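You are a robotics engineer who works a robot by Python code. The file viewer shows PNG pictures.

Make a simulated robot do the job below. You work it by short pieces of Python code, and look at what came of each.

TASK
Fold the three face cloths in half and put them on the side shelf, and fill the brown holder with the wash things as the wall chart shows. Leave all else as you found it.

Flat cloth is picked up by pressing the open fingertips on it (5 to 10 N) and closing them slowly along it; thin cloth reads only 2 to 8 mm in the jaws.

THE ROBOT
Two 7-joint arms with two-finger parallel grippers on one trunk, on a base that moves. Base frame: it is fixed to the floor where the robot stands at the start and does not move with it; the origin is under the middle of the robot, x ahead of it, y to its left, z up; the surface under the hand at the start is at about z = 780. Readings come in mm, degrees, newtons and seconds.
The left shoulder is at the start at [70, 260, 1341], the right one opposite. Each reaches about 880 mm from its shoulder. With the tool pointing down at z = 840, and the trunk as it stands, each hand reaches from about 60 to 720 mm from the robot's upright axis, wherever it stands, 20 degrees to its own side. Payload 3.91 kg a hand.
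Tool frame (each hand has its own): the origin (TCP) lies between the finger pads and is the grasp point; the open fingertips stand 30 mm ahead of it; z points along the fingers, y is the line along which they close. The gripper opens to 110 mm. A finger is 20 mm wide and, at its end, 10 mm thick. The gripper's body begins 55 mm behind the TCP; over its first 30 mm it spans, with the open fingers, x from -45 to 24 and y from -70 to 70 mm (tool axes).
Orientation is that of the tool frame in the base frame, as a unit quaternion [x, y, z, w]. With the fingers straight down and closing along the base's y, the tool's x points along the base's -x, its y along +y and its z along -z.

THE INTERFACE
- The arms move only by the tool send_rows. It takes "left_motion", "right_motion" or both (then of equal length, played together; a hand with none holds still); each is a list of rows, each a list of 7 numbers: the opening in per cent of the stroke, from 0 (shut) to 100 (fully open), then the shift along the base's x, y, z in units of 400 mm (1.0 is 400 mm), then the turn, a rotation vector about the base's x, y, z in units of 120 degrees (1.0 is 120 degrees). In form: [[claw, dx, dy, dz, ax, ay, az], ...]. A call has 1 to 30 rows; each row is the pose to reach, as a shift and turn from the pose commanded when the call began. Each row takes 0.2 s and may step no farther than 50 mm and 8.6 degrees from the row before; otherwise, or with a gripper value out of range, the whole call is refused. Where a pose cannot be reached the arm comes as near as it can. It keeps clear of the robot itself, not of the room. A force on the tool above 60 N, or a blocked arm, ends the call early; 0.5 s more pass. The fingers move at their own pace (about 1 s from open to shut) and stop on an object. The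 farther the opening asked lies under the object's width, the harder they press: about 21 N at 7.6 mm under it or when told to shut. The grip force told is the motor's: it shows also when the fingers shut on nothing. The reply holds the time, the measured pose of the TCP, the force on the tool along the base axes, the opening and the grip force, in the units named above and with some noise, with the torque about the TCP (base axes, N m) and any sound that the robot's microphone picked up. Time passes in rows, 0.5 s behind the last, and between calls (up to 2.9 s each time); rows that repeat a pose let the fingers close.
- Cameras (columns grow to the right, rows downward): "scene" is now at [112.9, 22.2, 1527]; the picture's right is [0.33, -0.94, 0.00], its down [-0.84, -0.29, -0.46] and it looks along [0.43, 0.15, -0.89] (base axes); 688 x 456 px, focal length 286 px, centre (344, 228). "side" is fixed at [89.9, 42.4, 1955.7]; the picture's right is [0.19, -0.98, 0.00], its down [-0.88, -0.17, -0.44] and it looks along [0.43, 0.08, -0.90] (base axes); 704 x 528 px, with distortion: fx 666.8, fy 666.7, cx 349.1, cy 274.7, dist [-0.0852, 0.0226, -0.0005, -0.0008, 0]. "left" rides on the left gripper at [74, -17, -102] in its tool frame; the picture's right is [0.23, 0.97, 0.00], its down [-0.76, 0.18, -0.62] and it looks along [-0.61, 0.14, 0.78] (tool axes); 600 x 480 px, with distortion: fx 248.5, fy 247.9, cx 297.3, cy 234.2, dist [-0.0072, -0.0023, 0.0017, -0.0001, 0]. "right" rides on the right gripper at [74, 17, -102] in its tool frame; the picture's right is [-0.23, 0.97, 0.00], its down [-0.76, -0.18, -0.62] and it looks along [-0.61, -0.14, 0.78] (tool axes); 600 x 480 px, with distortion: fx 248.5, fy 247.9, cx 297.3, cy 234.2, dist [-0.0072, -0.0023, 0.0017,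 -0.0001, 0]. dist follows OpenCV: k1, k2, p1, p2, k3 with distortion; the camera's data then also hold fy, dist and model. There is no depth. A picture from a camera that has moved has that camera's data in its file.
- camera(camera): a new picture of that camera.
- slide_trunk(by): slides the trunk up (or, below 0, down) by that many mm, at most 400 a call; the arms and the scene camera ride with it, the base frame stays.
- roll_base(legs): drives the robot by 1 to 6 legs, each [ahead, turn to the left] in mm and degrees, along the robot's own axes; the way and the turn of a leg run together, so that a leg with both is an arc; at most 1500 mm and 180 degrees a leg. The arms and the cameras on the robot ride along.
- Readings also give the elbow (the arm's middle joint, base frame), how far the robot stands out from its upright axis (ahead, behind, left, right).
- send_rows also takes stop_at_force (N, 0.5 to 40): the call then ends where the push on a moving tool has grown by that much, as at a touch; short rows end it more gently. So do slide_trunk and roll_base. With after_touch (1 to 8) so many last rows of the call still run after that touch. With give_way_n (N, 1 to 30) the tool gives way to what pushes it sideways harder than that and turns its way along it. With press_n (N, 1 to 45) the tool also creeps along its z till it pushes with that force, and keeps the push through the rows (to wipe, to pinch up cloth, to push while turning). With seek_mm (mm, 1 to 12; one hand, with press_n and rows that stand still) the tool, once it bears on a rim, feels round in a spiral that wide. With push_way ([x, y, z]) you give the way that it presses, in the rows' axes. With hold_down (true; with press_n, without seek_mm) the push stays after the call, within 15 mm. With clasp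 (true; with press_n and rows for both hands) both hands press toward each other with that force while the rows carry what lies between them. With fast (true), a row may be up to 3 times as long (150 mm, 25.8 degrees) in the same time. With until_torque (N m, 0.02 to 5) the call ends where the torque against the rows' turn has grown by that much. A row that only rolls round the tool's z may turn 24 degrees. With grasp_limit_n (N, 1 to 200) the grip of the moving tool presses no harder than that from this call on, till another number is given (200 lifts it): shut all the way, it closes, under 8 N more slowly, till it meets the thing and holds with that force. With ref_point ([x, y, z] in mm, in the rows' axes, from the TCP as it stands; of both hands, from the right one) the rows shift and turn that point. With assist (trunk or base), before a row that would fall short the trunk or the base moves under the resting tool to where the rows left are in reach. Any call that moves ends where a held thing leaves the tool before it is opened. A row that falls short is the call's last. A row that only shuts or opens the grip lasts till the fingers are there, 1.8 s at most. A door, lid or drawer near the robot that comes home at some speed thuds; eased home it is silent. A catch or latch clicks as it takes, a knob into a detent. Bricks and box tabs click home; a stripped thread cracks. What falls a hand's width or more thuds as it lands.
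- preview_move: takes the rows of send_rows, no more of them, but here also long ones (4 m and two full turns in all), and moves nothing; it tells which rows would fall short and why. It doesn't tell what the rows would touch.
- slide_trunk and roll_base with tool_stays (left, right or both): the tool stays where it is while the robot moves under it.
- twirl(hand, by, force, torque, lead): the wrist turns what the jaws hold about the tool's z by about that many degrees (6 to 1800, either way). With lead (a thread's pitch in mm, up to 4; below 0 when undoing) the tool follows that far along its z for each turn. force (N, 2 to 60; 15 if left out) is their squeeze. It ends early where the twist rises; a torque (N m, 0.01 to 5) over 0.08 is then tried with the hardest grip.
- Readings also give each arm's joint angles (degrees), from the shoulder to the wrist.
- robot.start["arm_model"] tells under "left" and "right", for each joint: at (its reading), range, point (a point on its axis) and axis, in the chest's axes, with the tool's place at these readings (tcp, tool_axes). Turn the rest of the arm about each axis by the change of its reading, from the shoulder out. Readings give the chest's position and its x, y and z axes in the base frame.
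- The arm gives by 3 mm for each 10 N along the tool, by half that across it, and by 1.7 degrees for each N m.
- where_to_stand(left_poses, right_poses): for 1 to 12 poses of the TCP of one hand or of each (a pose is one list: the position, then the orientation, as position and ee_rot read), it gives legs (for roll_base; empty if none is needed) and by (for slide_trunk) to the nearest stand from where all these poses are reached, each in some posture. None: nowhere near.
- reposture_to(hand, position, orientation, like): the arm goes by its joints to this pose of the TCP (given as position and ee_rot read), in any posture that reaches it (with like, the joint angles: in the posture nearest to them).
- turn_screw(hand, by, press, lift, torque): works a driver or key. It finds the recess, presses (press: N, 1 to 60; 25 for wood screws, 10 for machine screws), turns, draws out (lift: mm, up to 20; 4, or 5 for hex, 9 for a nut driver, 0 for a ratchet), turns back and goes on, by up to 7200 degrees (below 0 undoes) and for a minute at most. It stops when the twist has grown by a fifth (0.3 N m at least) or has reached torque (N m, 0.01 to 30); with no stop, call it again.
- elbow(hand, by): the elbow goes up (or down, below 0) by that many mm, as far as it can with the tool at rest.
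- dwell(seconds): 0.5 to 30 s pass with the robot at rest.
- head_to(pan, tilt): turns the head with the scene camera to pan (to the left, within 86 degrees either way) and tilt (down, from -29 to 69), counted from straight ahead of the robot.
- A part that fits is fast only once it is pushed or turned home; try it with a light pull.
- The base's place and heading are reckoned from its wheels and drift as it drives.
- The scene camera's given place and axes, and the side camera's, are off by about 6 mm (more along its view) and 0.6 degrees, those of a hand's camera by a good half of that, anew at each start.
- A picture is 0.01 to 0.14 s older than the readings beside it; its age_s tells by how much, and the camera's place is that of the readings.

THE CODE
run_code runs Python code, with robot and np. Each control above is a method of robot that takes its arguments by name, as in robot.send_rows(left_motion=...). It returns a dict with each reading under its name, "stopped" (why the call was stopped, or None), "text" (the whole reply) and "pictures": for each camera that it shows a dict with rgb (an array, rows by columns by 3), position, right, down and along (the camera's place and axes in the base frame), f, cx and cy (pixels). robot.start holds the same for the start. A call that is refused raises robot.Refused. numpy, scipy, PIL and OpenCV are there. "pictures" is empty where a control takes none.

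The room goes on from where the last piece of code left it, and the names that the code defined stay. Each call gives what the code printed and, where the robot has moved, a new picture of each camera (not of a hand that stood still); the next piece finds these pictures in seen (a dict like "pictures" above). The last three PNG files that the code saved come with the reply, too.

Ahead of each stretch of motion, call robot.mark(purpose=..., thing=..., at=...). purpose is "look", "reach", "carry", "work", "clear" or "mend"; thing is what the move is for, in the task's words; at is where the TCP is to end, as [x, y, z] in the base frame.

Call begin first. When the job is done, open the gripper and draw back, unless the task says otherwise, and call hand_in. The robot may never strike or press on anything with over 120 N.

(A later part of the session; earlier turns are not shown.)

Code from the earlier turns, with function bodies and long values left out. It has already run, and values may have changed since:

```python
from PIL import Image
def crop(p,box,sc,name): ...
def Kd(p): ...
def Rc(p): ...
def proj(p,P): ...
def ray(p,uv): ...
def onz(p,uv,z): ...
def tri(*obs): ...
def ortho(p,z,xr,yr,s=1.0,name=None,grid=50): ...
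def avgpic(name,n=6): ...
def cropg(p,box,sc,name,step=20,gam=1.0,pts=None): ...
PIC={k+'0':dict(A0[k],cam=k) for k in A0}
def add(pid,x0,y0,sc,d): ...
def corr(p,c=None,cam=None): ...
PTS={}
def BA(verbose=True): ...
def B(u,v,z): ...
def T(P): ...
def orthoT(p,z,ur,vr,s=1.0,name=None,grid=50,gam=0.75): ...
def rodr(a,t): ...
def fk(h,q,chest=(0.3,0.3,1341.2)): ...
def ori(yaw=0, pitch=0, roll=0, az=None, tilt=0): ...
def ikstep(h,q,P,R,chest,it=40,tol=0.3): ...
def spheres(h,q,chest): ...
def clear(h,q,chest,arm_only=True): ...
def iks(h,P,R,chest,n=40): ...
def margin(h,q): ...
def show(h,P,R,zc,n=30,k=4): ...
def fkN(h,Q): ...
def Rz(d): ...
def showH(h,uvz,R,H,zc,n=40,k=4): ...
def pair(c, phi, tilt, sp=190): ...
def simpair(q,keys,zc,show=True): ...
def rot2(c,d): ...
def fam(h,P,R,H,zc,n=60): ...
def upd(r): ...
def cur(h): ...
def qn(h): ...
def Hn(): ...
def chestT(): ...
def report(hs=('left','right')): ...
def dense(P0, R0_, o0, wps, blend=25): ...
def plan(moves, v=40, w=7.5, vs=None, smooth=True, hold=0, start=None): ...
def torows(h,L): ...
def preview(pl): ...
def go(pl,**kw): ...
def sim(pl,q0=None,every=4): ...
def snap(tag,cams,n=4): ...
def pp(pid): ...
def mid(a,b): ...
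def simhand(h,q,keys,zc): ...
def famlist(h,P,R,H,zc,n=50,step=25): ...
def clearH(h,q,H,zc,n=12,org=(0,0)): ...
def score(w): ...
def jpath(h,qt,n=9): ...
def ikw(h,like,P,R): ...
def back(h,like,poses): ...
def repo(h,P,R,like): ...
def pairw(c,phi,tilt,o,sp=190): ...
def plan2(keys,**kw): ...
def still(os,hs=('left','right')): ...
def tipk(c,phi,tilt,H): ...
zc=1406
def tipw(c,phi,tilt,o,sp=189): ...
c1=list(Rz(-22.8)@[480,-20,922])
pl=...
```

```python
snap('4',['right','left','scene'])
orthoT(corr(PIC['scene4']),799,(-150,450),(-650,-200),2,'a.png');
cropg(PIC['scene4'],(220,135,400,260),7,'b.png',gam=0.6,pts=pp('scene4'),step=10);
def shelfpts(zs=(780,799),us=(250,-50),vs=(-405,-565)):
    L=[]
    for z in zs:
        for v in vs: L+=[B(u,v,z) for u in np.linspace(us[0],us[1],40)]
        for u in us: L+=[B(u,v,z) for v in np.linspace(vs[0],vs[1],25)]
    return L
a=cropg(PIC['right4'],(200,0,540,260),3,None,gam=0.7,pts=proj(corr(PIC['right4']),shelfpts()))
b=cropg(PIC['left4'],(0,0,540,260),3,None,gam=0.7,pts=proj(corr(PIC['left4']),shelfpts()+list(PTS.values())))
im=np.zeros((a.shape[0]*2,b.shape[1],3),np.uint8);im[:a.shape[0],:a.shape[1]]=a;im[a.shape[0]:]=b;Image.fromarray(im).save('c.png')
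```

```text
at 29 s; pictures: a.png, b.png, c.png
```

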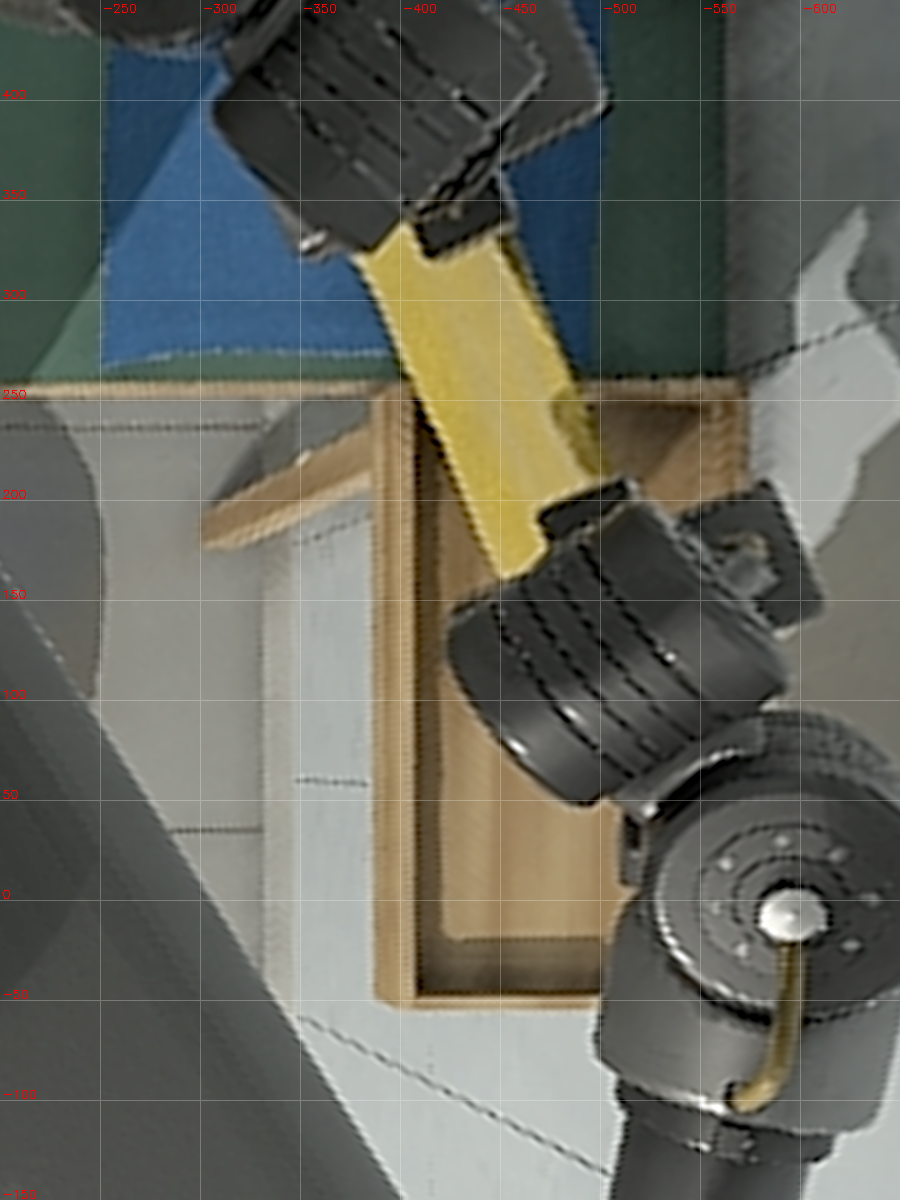

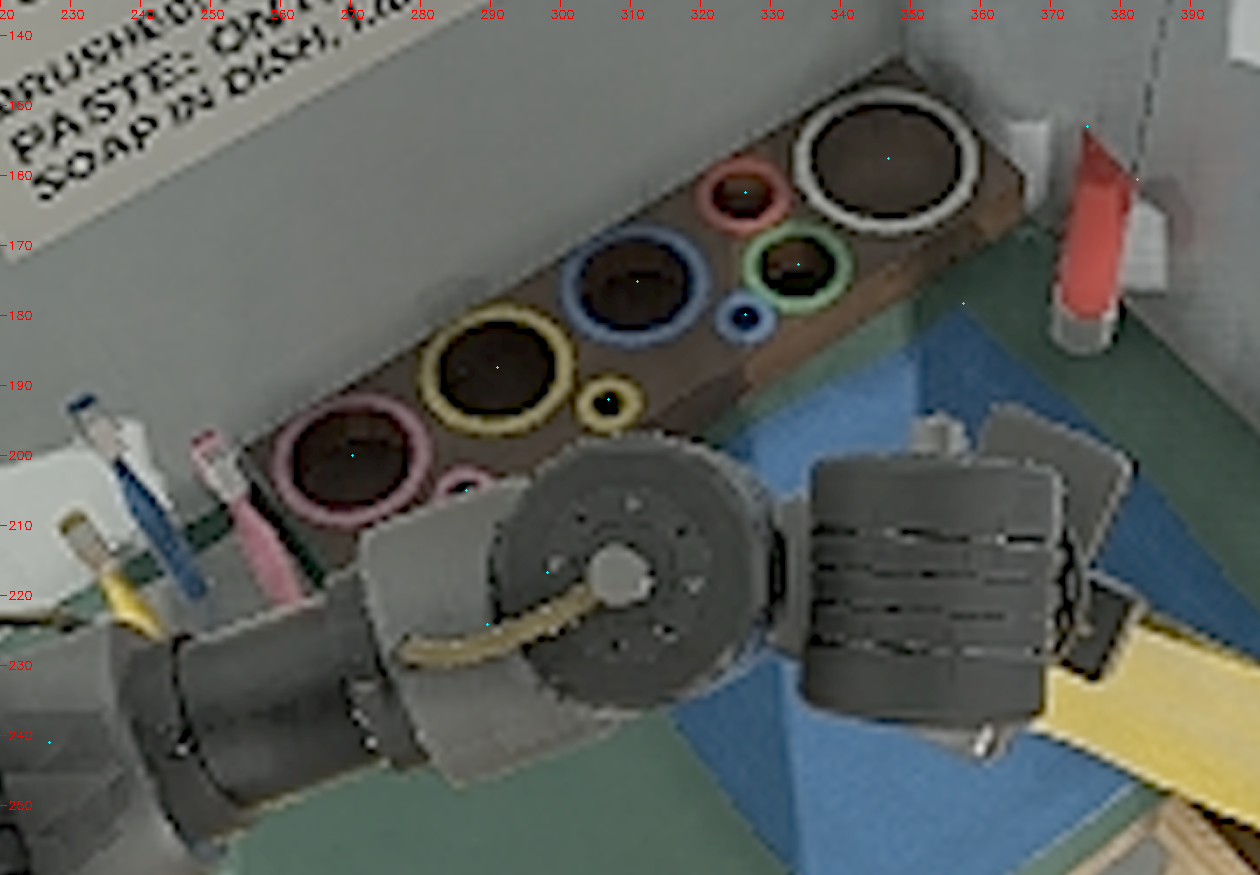

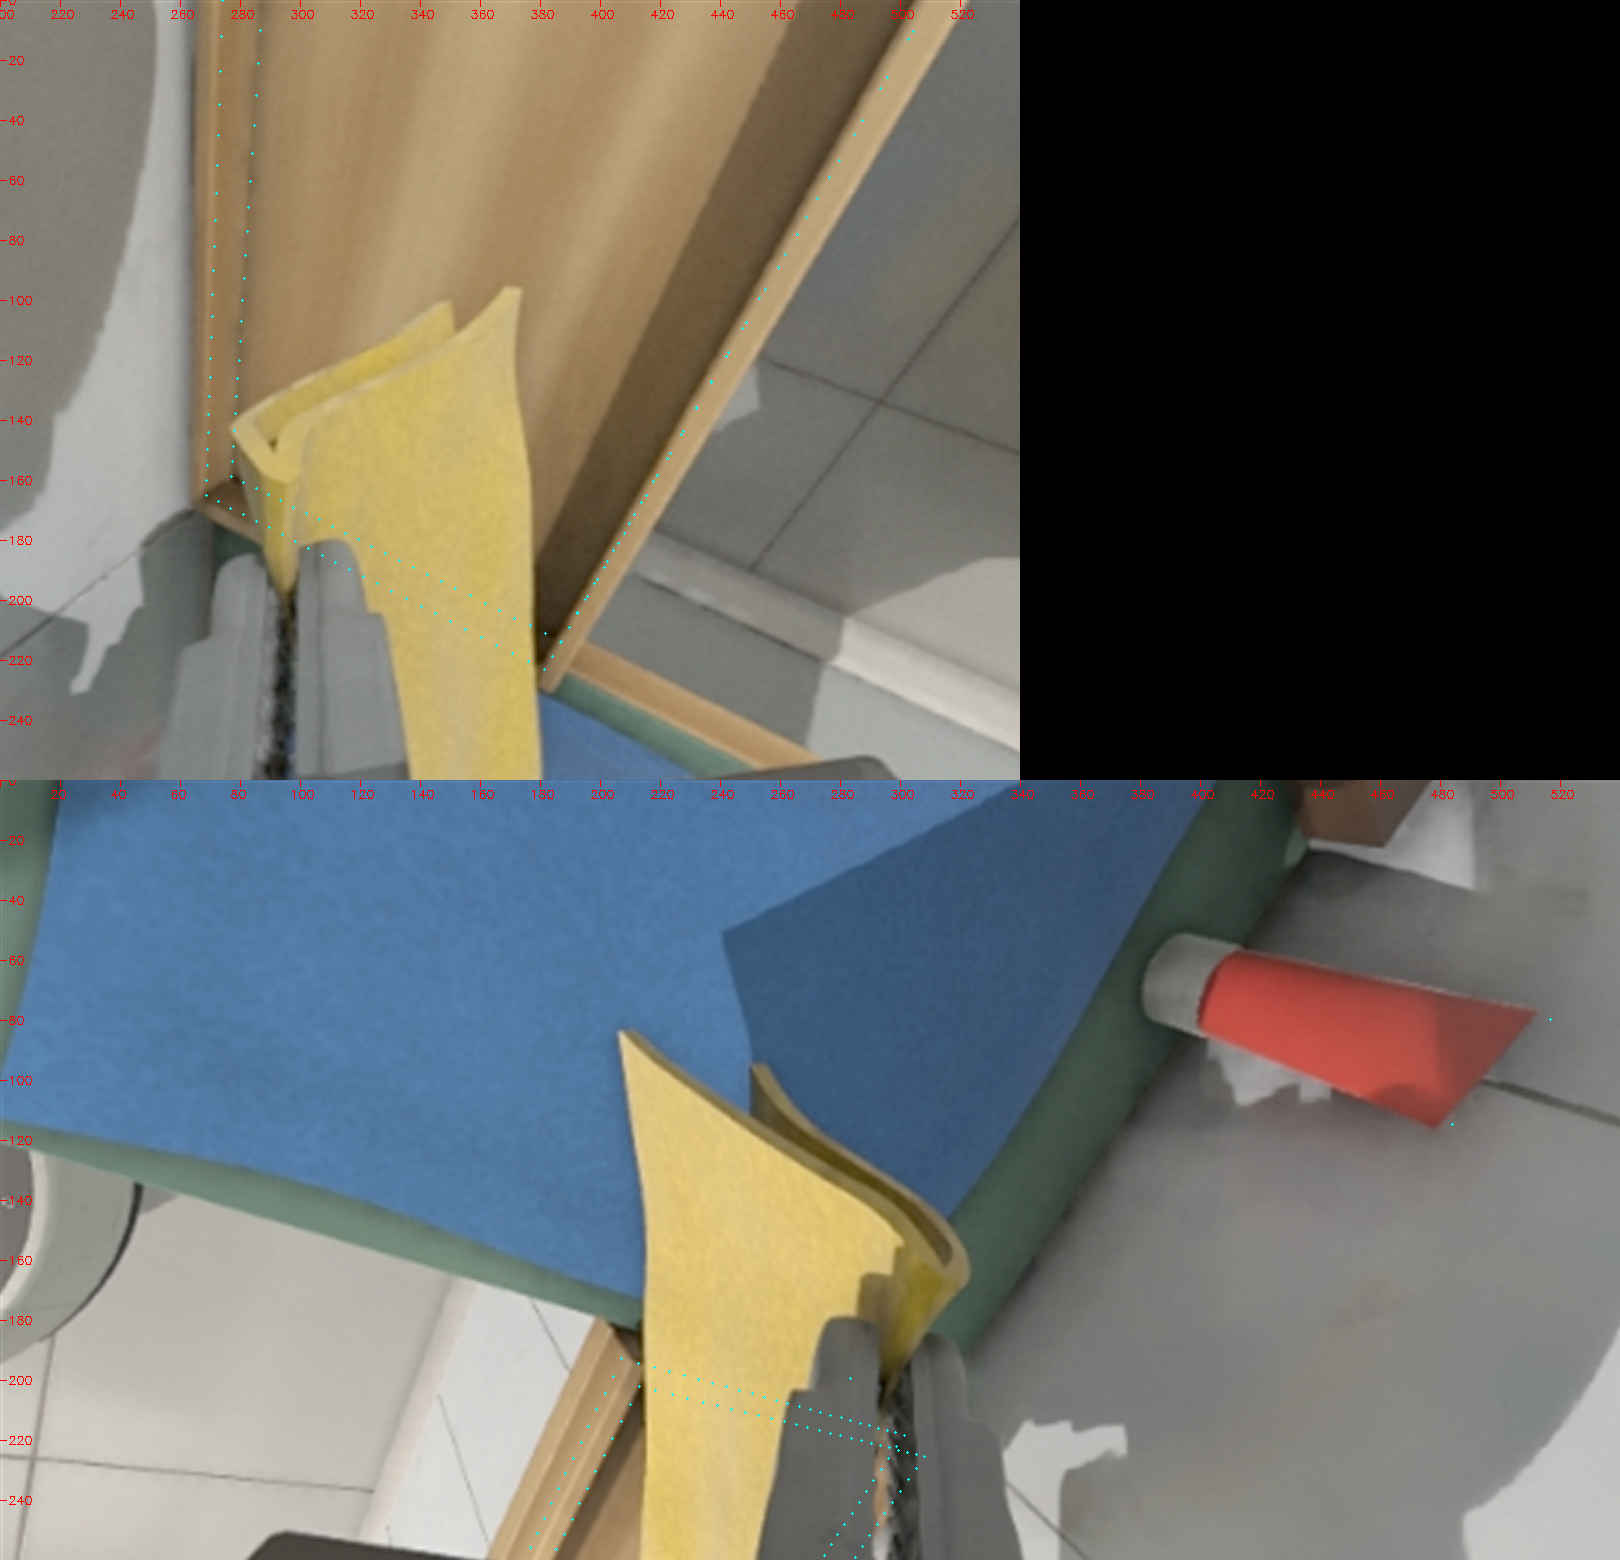

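```python
def onplane(p,uv,P0_,n):
    v=ray(p,uv);o=np.array(p['position']);return o+v*((P0_-o)@n)/(v@n)
def hang(h,pid,uvs,off=31):
    P,R=cur(h);tip=P+30*R[:,2];n=R[:,0];fw=R[:,2].copy();fw[2]=0;fw/=np.linalg.norm(fw)
    for uv in uvs:
        X=onplane(corr(PIC[pid]),uv,P+off*n,n)-tip;print(h,uv,'ahead',round(X@fw),'dz',round(X[2]))
hang('left','left4',[(208,84),(252,95),(322,165),(299,156),(250,120)])
hang('right','right4',[(372,96),(348,101),(278,143),(295,159),(304,140)])
```

```text
left (208, 84) ahead -17 dz -105
left (252, 95) ahead 10 dz -88
left (322, 165) ahead -10 dz 26
left (299, 156) ahead -16 dz 17
left (250, 120) ahead -19 dz -29
right (372, 96) ahead -11 dz -93
right (348, 101) ahead 4 dz -85
right (278, 143) ahead 12 dz -8
right (295, 159) ahead -13 dz 11
right (304, 140) ahead -3 dz -12
at 29 s; pictures: none, as the robot has not moved
```

```python
def laykeys(dz=0,u=108,dv=0):
    K=[((u,-543+dv,916),35),((u,-543+dv,888+dz),35),((u,-525+dv,877+dz),35),((u,-495+dv,859+dz),36),((u,-468+dv,830+dz),37),((u,-446+dv,798+dz*1.3),38)]
    return [tipw(list(c),-90,t,0) for c,t in K]
pl=plan2(laykeys(),vs=[25,12,12,14,14,12],w=5);sim(pl);preview(pl)
robot.mark(purpose='carry',thing='yellow face cloth',at=list(pl['right'][-1][0]))
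go(pl);report()
```

```text
sim left 22 rows; end [ 29.   7. -81.  74.  -0. -48. -36.] min wall,tab,body,err,marg [86. 90. 91.  0. 20.] elbT [ 371.  -74. 1078.]
sim right 22 rows; end [ 35.  29. -98.  99. -33. -89.  67.] min wall,tab,body,err,marg [ 58.  90. 141.   0.  21.] elbT [-212. -447. 1121.]
preview: every row is in reach
{"left joints allow a turn about the tool's z of": [220.0, -100.0], "right joints allow a turn about the tool's z of": [200.0, -280.0]}
stopped None base [0.1, -0.2, -35.1] chest [0.2, -0.3, 1406.3] out [500.0, 280.0, 340.0, 490.0]
left T [ 201.8 -428.2  821.7] z [ 0.003 -0.611 -0.792] x [1.    0.002 0.002] open 4.6 gf 20.8 F [-0.7  0.1  0.7] 
    q [ 30.   7. -81.  74.  -0. -48. -35.] elbT [ 371.  -74. 1078.]
right T [  13.3 -428.   821.4] z [ 0.002 -0.614 -0.789] x [-1.    -0.001 -0.002] open 4.3 gf 21.6 F [ 0.5  0.1 -0.6] 
    q [ 36.  29. -99. 100. -30. -89.  65.] elbT [-211. -449. 1123.]
at 34 s; pictures: scene, right, left, side
```

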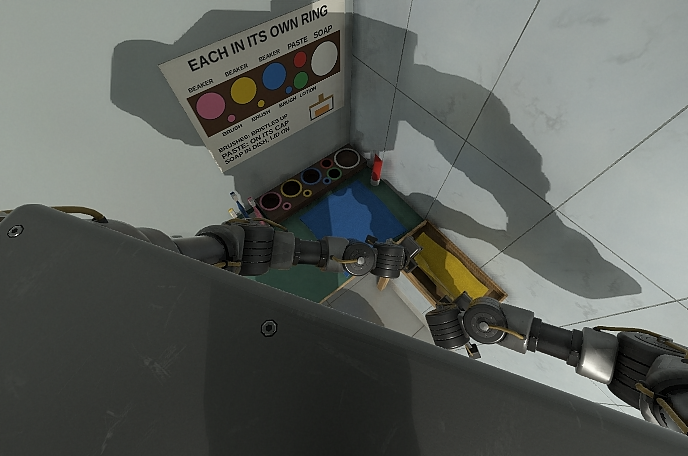

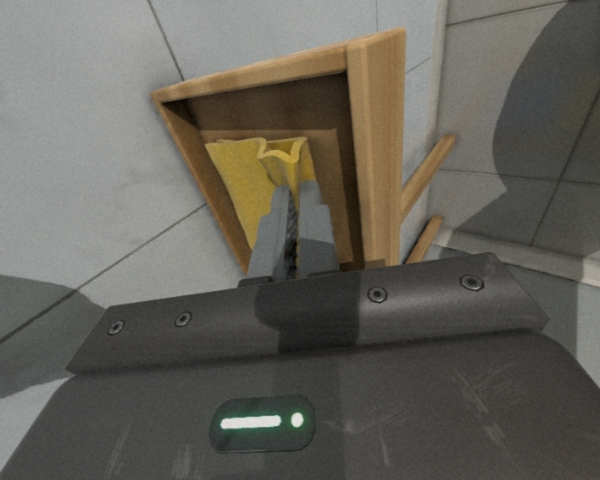

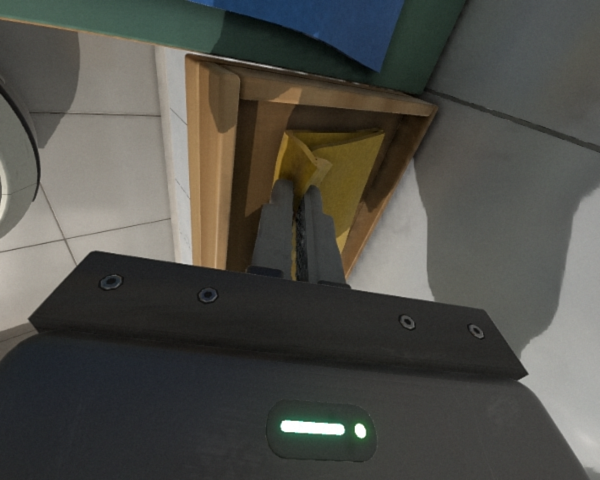

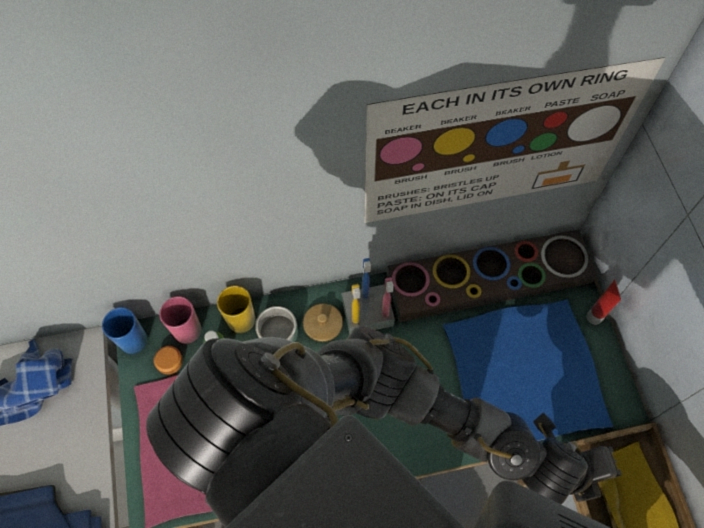

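```python
snap('5',['right','left','scene'])
cropg(PIC['right5'],(180,90,380,270),6,'a.png',gam=0.55);
cropg(PIC['left5'],(230,90,430,270),6,'b.png',gam=0.5);
orthoT(corr(PIC['scene5']),786,(-100,300),(-620,-350),3,'c.png',gam=0.55);
```

```text
at 34 s; pictures: a.png, b.png, c.png
```

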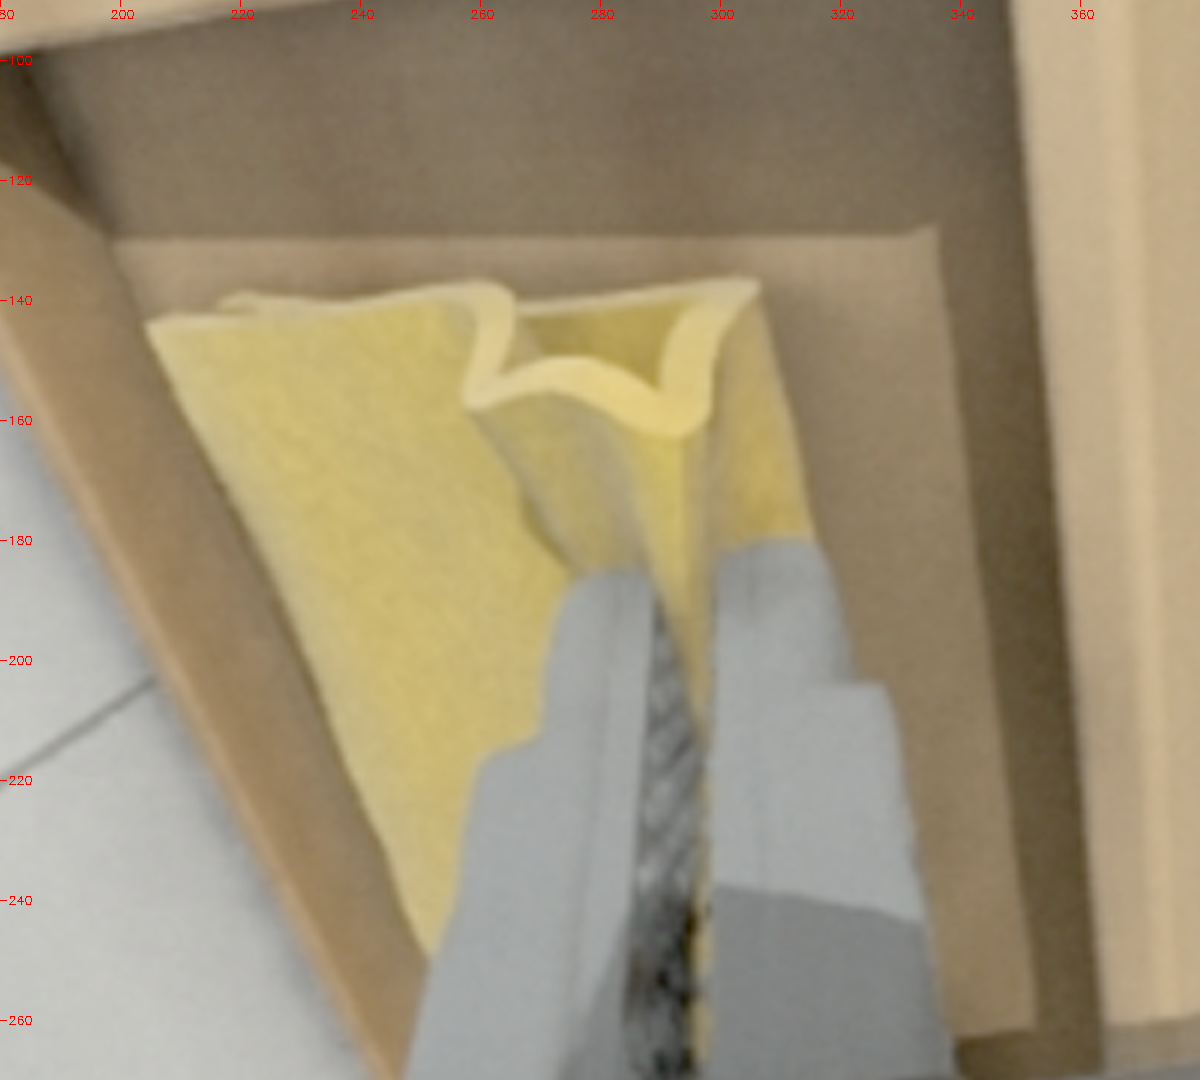

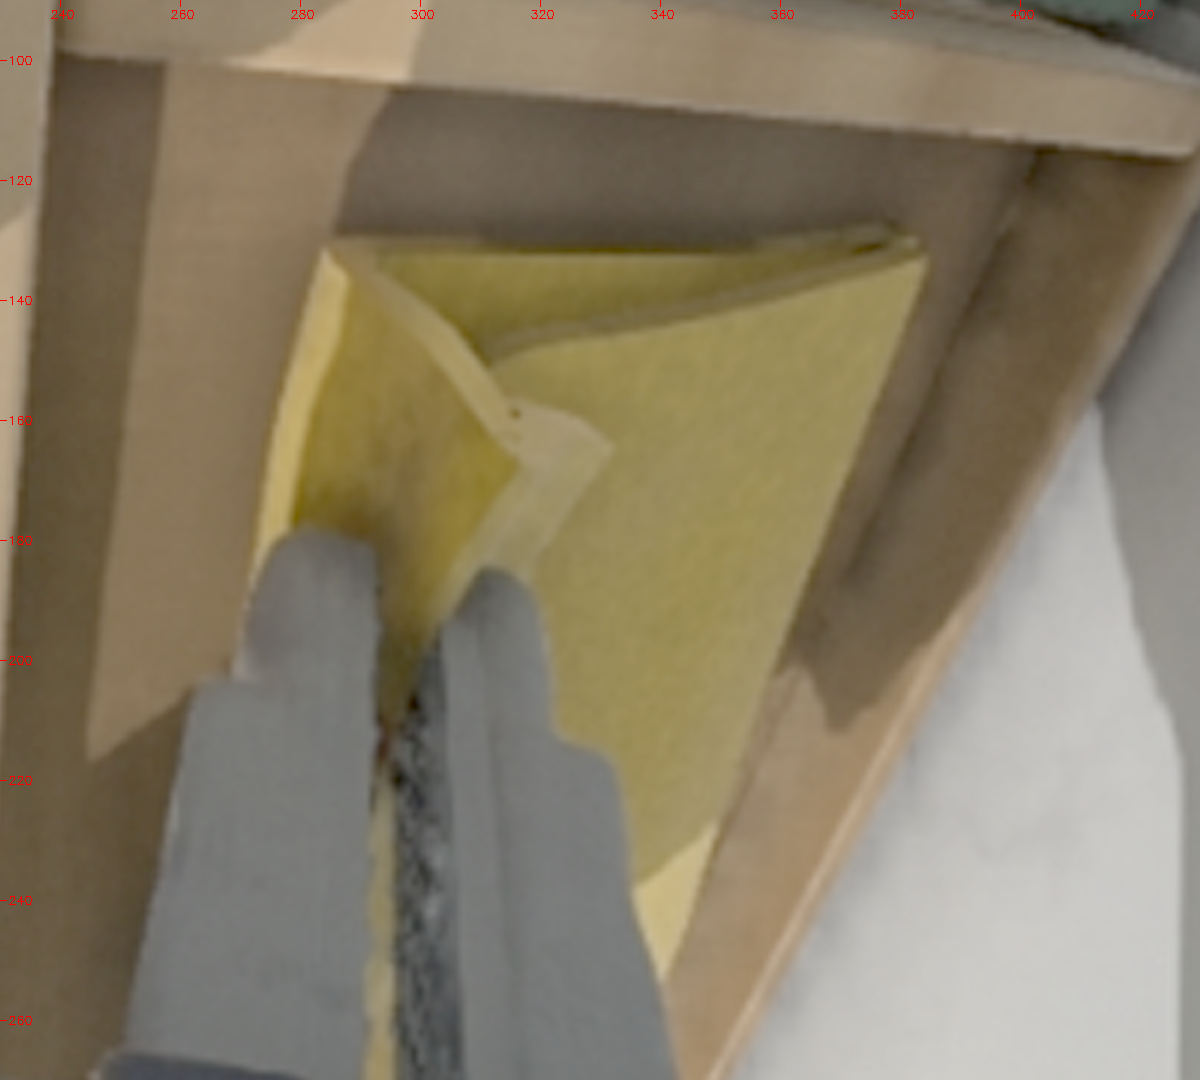

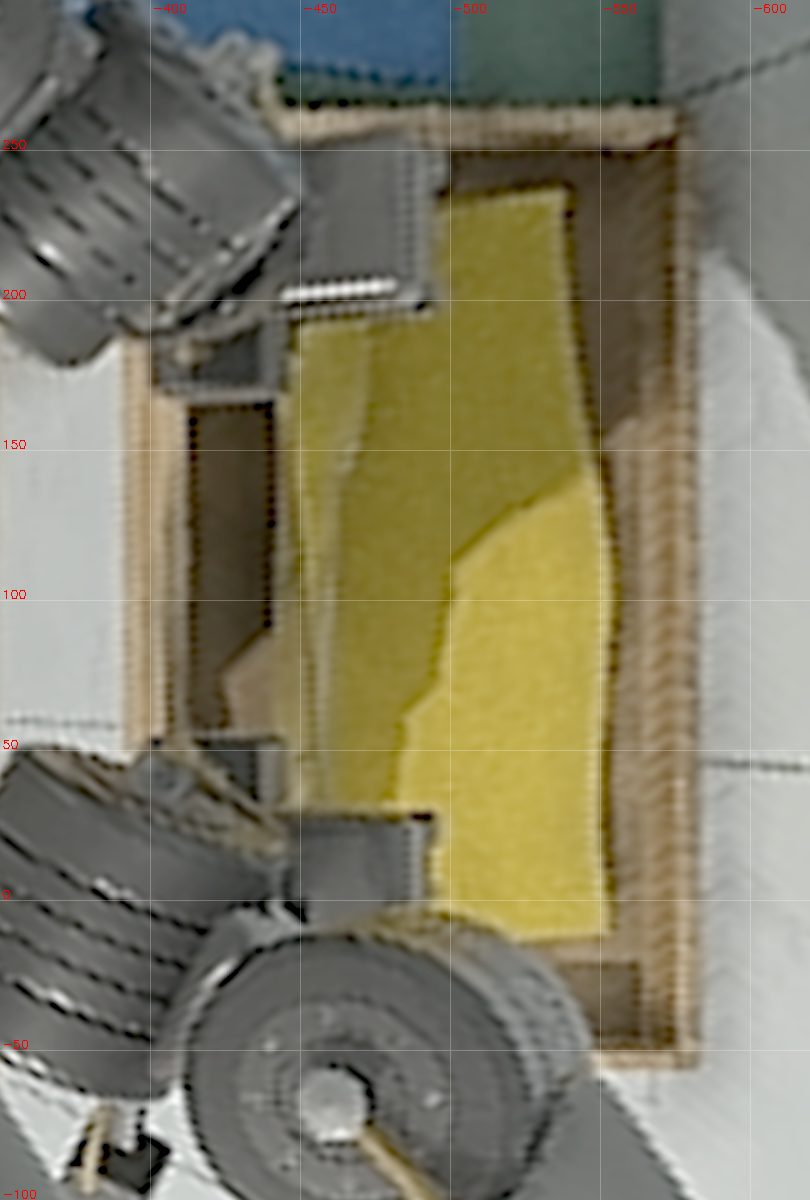

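```python
pl=plan2([tipw([108,-429,803],-90,40,0,sp=190)],v=7,w=5);sim(pl)
go(pl);report()
snap('5',['right','left','scene'])
cropg(PIC['right5'],(180,90,380,270),5,'a.png',gam=0.55);
cropg(PIC['left5'],(230,90,430,270),5,'b.png',gam=0.5);
```

```text
sim left 4 rows; end [ 29.  10. -85.  79.   5. -48. -37.] min wall,tab,body,err,marg [192.  91. 101.   0.  30.] elbT [ 384.  -59. 1076.]
sim right 4 rows; end [  35.   28. -101.  101.  -30.  -94.   66.] min wall,tab,body,err,marg [ 58.  90. 130.   0.  21.] elbT [-207. -441. 1116.]
{"left joints allow a turn about the tool's z of": [210.0, -120.0], "right joints allow a turn about the tool's z of": [180.0, -270.0]}
stopped None base [0.1, -0.2, -35.1] chest [0.3, -0.4, 1406.3] out [480.0, 280.0, 360.0, 480.0]
left T [ 203.1 -409.3  825.7] z [-0.002 -0.643 -0.766] x [ 1.     0.001 -0.004] open 4.6 gf 21.5 F [-1.2  0.1  0.5] 
    q [ 28.  10. -84.  79.   6. -48. -37.] elbT [ 384.  -56. 1076.]
right T [  13.  -409.9  826.5] z [ 0.002 -0.644 -0.765] x [-1.    -0.005  0.001] open 4.3 gf 21.5 F [ 1.3  0.1 -0.5] 
    q [  35.   28. -101.  101.  -30.  -94.   66.] elbT [-204. -442. 1116.]
at 35 s; pictures: scene, right, left, side, a.png, b.png
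```

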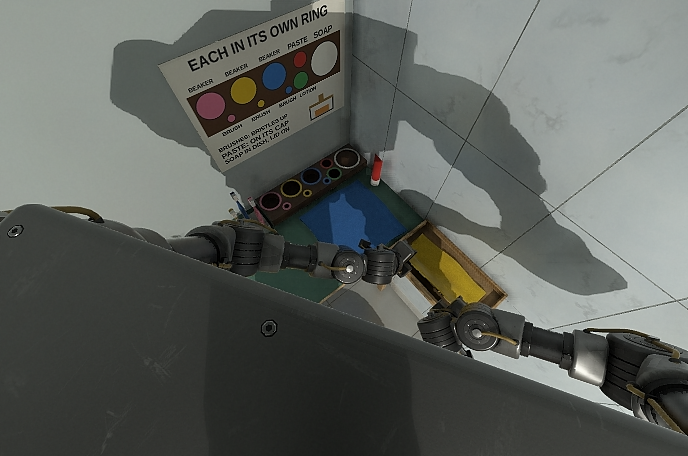

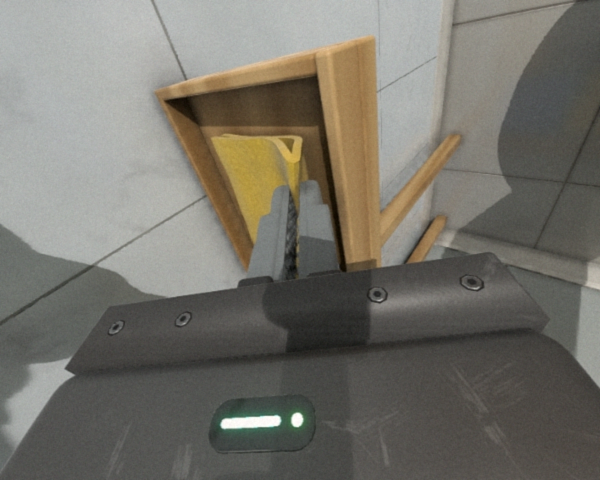

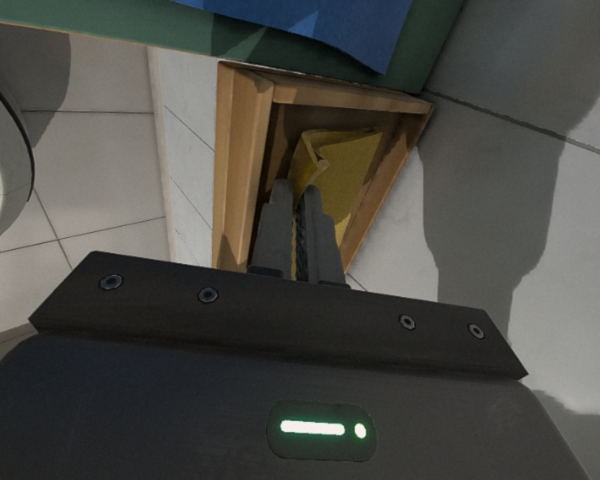

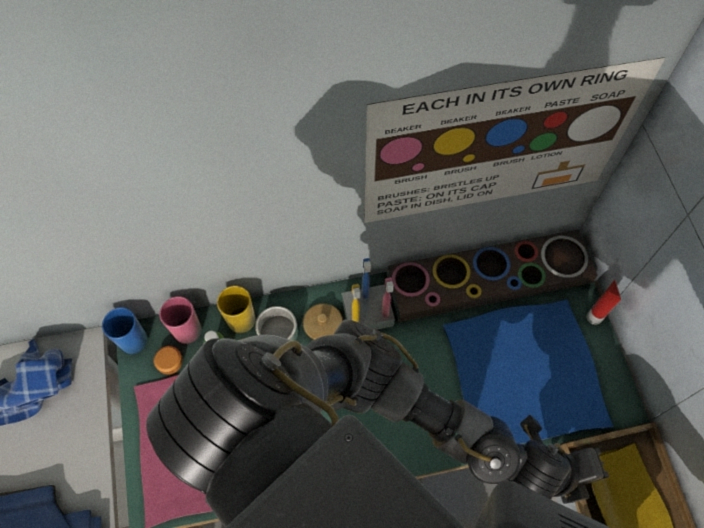

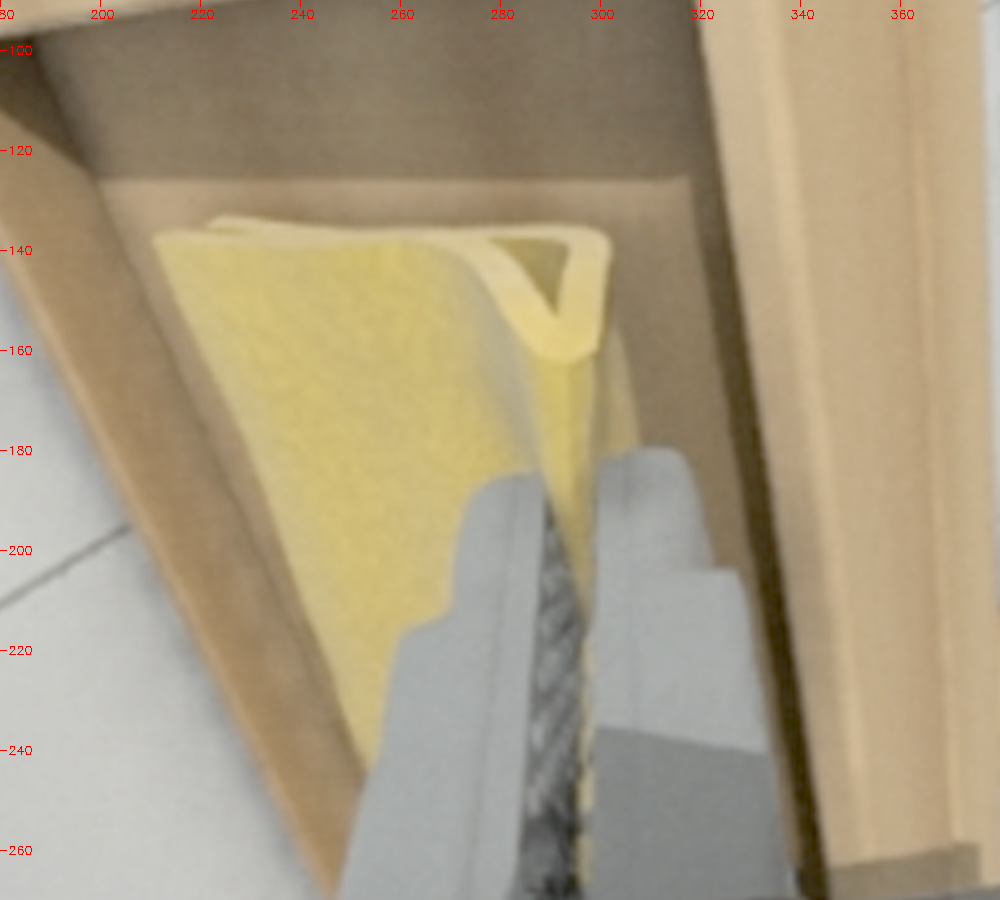

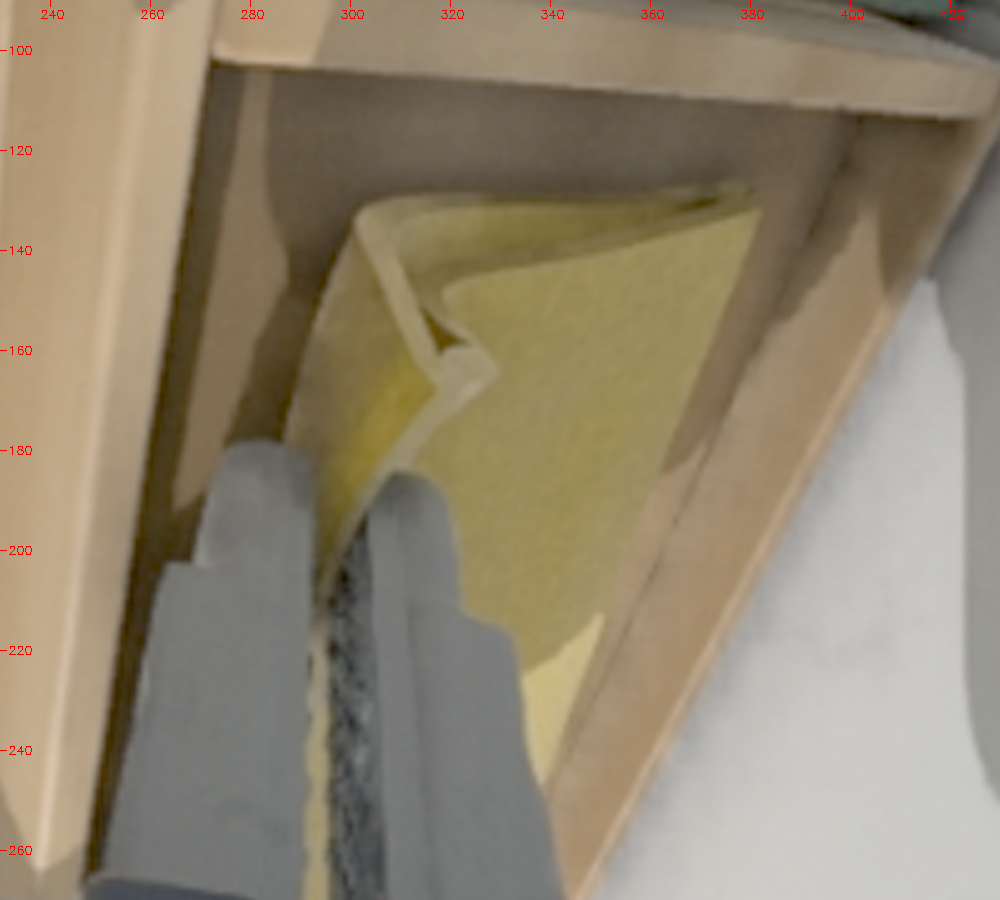

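```python
def release(c,t=40):
    c=np.array(c,float);a=np.radians(t);up=np.array([0,-np.cos(a),np.sin(a)]);bk=np.array([0,np.sin(a),np.cos(a)])
    pl=plan2([tipw(list(c+6*up),-90,t,20,190)],v=4,smooth=False,hold=1)
    p2=plan2([tipw(list(c+6*up+22*bk),-90,t,22,190),tipw(list(c+10*up+60*bk),-90,t-4,40,190)],vs=[11,20],start={h:pl[h][-1] for h in pl})
    return {h:pl[h]+p2[h] for h in pl}
pl=release([108,-429,803]);sim(pl)
robot.mark(purpose='clear',thing='yellow face cloth',at=list(pl['right'][-1][0]))
go(pl);report()
snap('5',['right','left','scene'])
cropg(PIC['right5'],(180,60,420,270),4,'a.png',gam=0.55);
cropg(PIC['left5'],(200,60,440,270),4,'b.png',gam=0.5);
orthoT(corr(PIC['scene5']),786,(-100,300),(-620,-350),3,'c.png',gam=0.55);
```

```text
sim left 8 rows; end [ 27.  14. -78.  95.  -5. -62. -34.] min wall,tab,body,err,marg [185.  93. 108.   0.  33.] elbT [ 404.  -37. 1076.]
sim right 8 rows; end [  24.   31.  -84.  114.  -27. -102.   50.] min wall,tab,body,err,marg [ 62.  94. 107.   0.  13.] elbT [-251. -408. 1098.]
{"left joints allow a turn about the tool's z of": [230.0, -120.0], "right joints allow a turn about the tool's z of": [140.0, -40.0]}
stopped None base [0.1, -0.2, -35.1] chest [0.3, -0.4, 1406.6] out [470.0, 280.0, 390.0, 490.0]
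left T [ 203.2 -380.6  879.7] z [-0.002 -0.591 -0.807] x [ 1.    -0.004  0.   ] open 39.8 gf 0.0 F [-0.3 -0.1  0.4] 
    q [ 27.  14. -78.  95.  -4. -62. -35.] elbT [ 405.  -35. 1077.]
right T [  12.7 -380.   879.1] z [ 0.    -0.59  -0.807] x [-1.     0.003 -0.002] open 40.3 gf 0.0 F [ 0.2  0.2 -0.5] 
    q [  24.   31.  -83.  114.  -30. -103.   52.] elbT [-250. -406. 1096.]
at 37 s; pictures: scene, right, left, side, a.png, b.png, c.png
```

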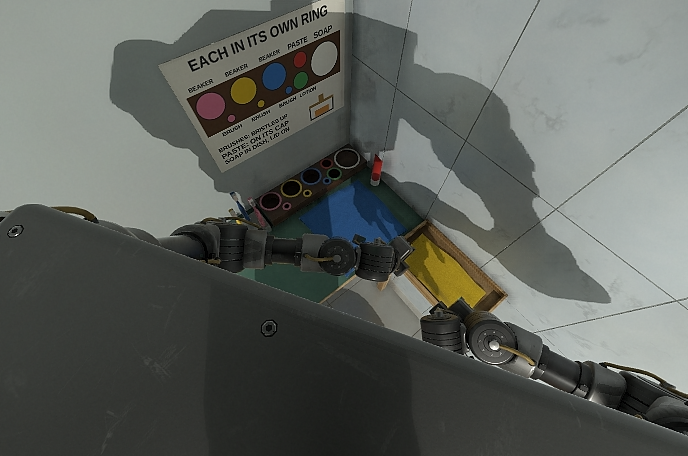

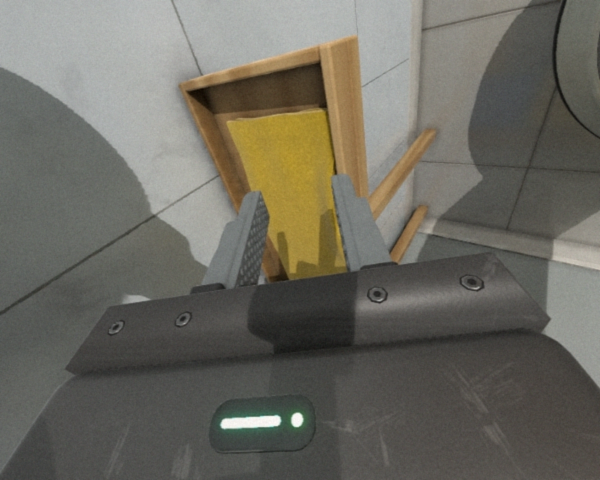

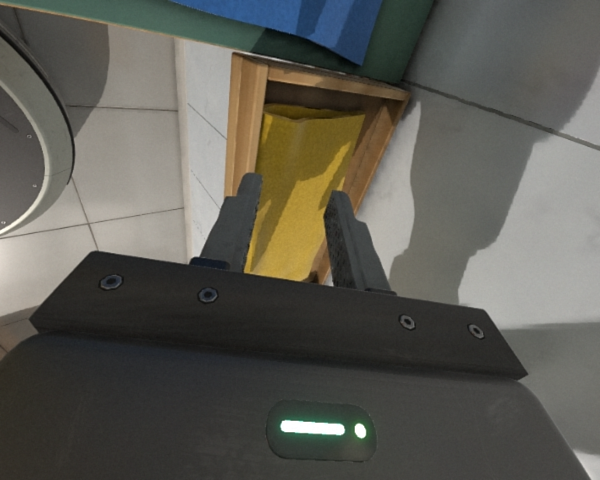

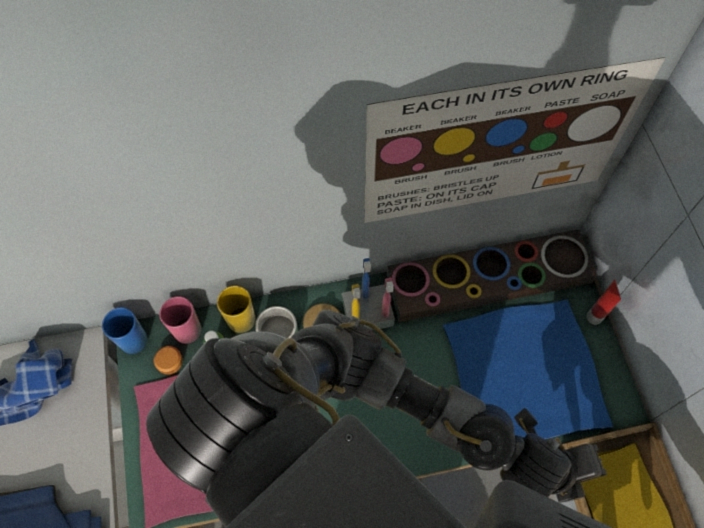

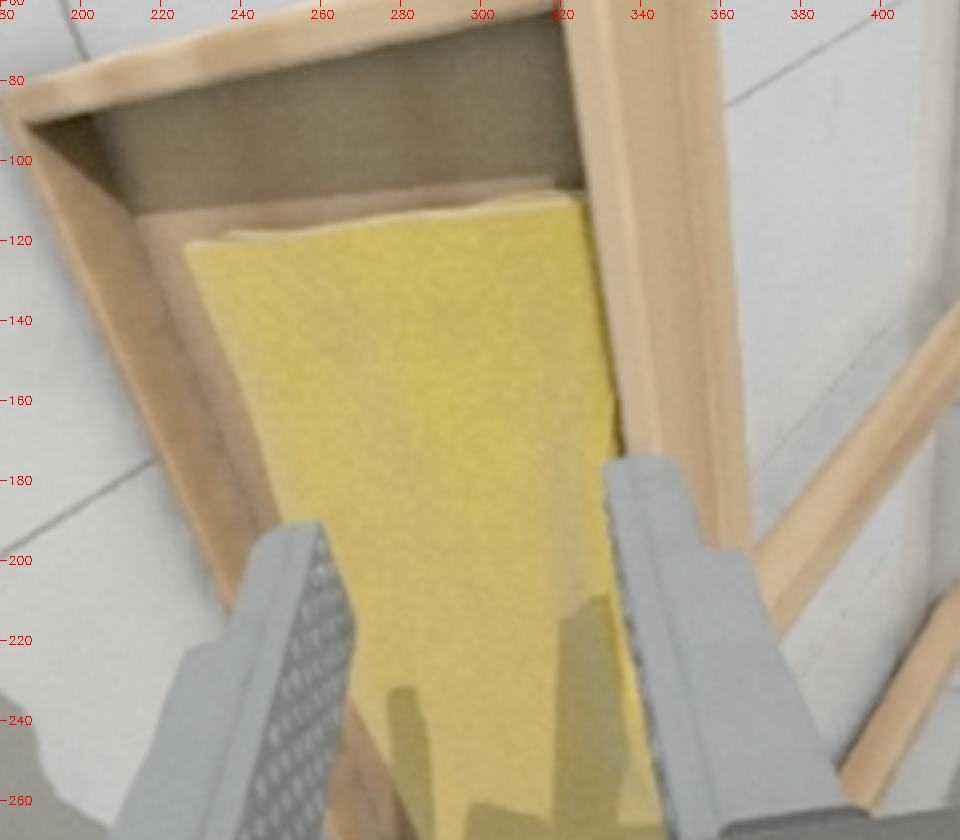

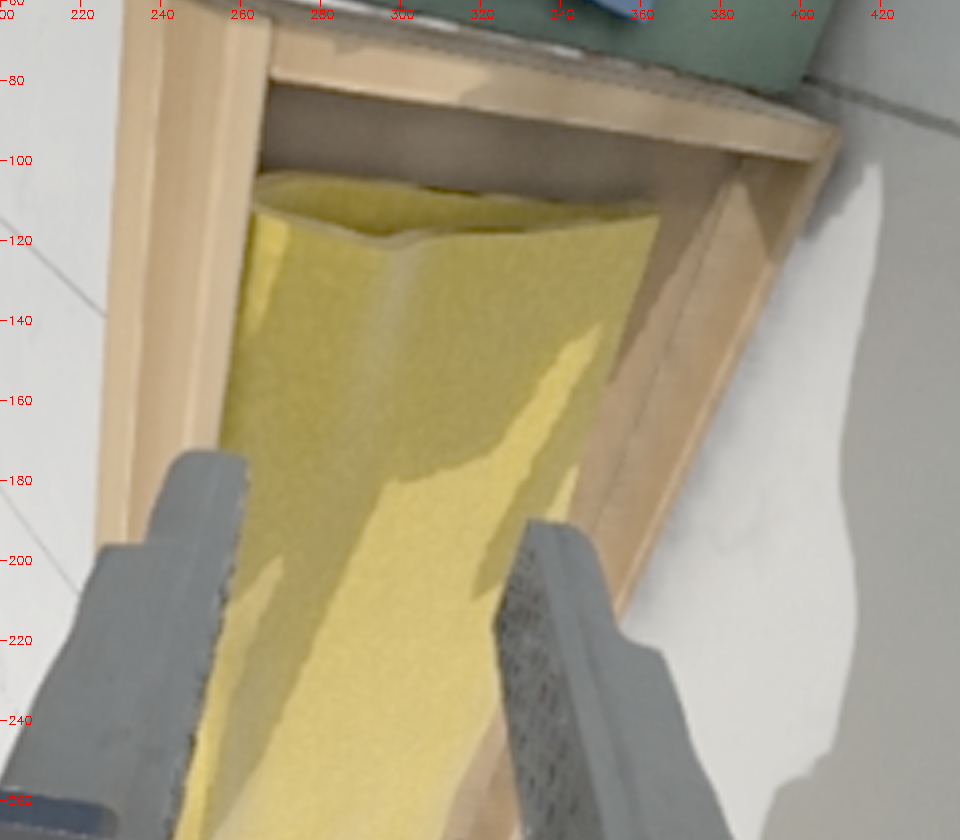

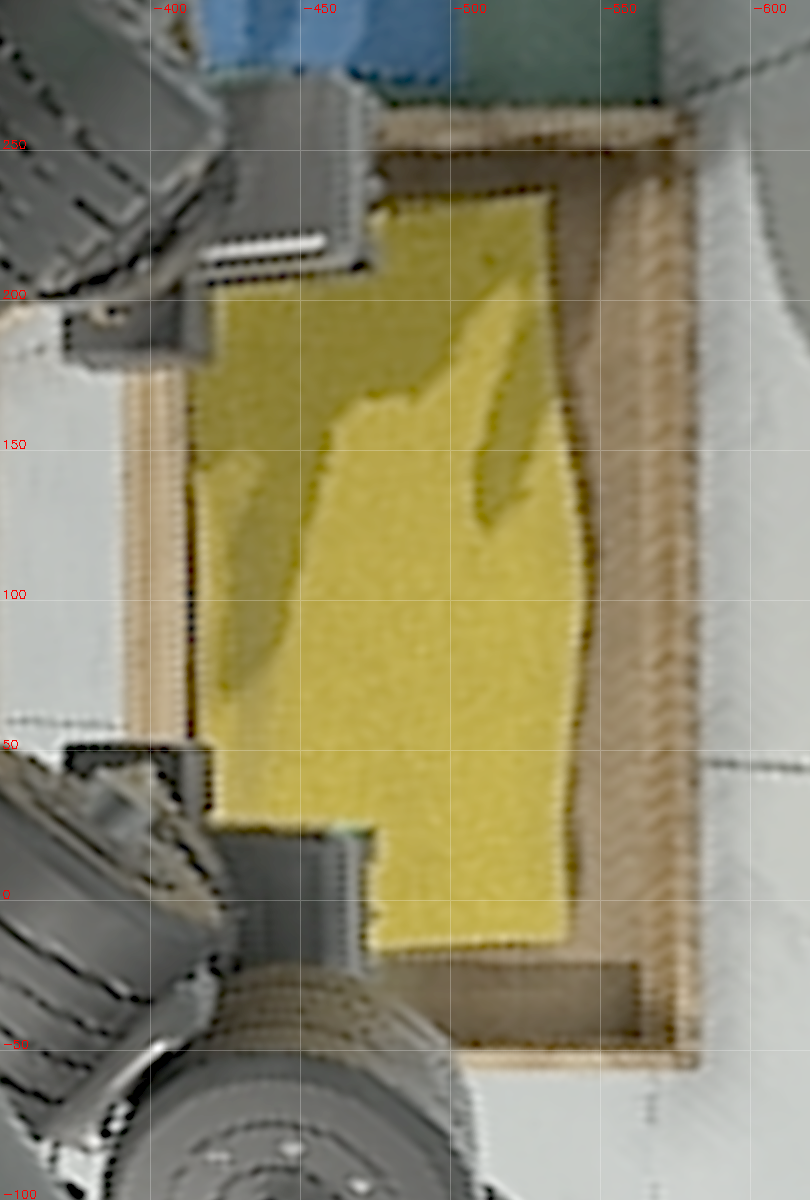

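```python
mn,mf=mid('bBL','bBR'),mid('bTL','bTR');cb=(mn+mf)/2;phb=np.degrees(np.arctan2(*(mf-mn)[1::-1]))-90;print(cb,phb)
c=[cb[0],cb[1]-1]
pl=plan2([tipw([c[0]-60,c[1]-5,848],phb,16,58,186),tipw(c+[818],phb,3,58,186),tipw(c+[800],phb,0,58,186),tipw(c+[787],phb,0,58,186)],vs=[38,28,16,10],w=6);sim(pl);preview(pl)
```

```text
[ 398.6 -380.5  785.2] -90.6565600637903
sim left 12 rows; end [ 49.   7. -44.  26. -57. -45. -47.] min wall,tab,body,err,marg [ 64. 114. 127.   0.  17.] elbT [ 438. -160. 1173.]
sim right 12 rows; end [ 30. -16. -35.  44. -23. -76.   3.] min wall,tab,body,err,marg [105. 114.  49.   0.   7.] elbT [  25. -303. 1107.]
preview: every row is in reach
at 37 s; pictures: scene, side
```

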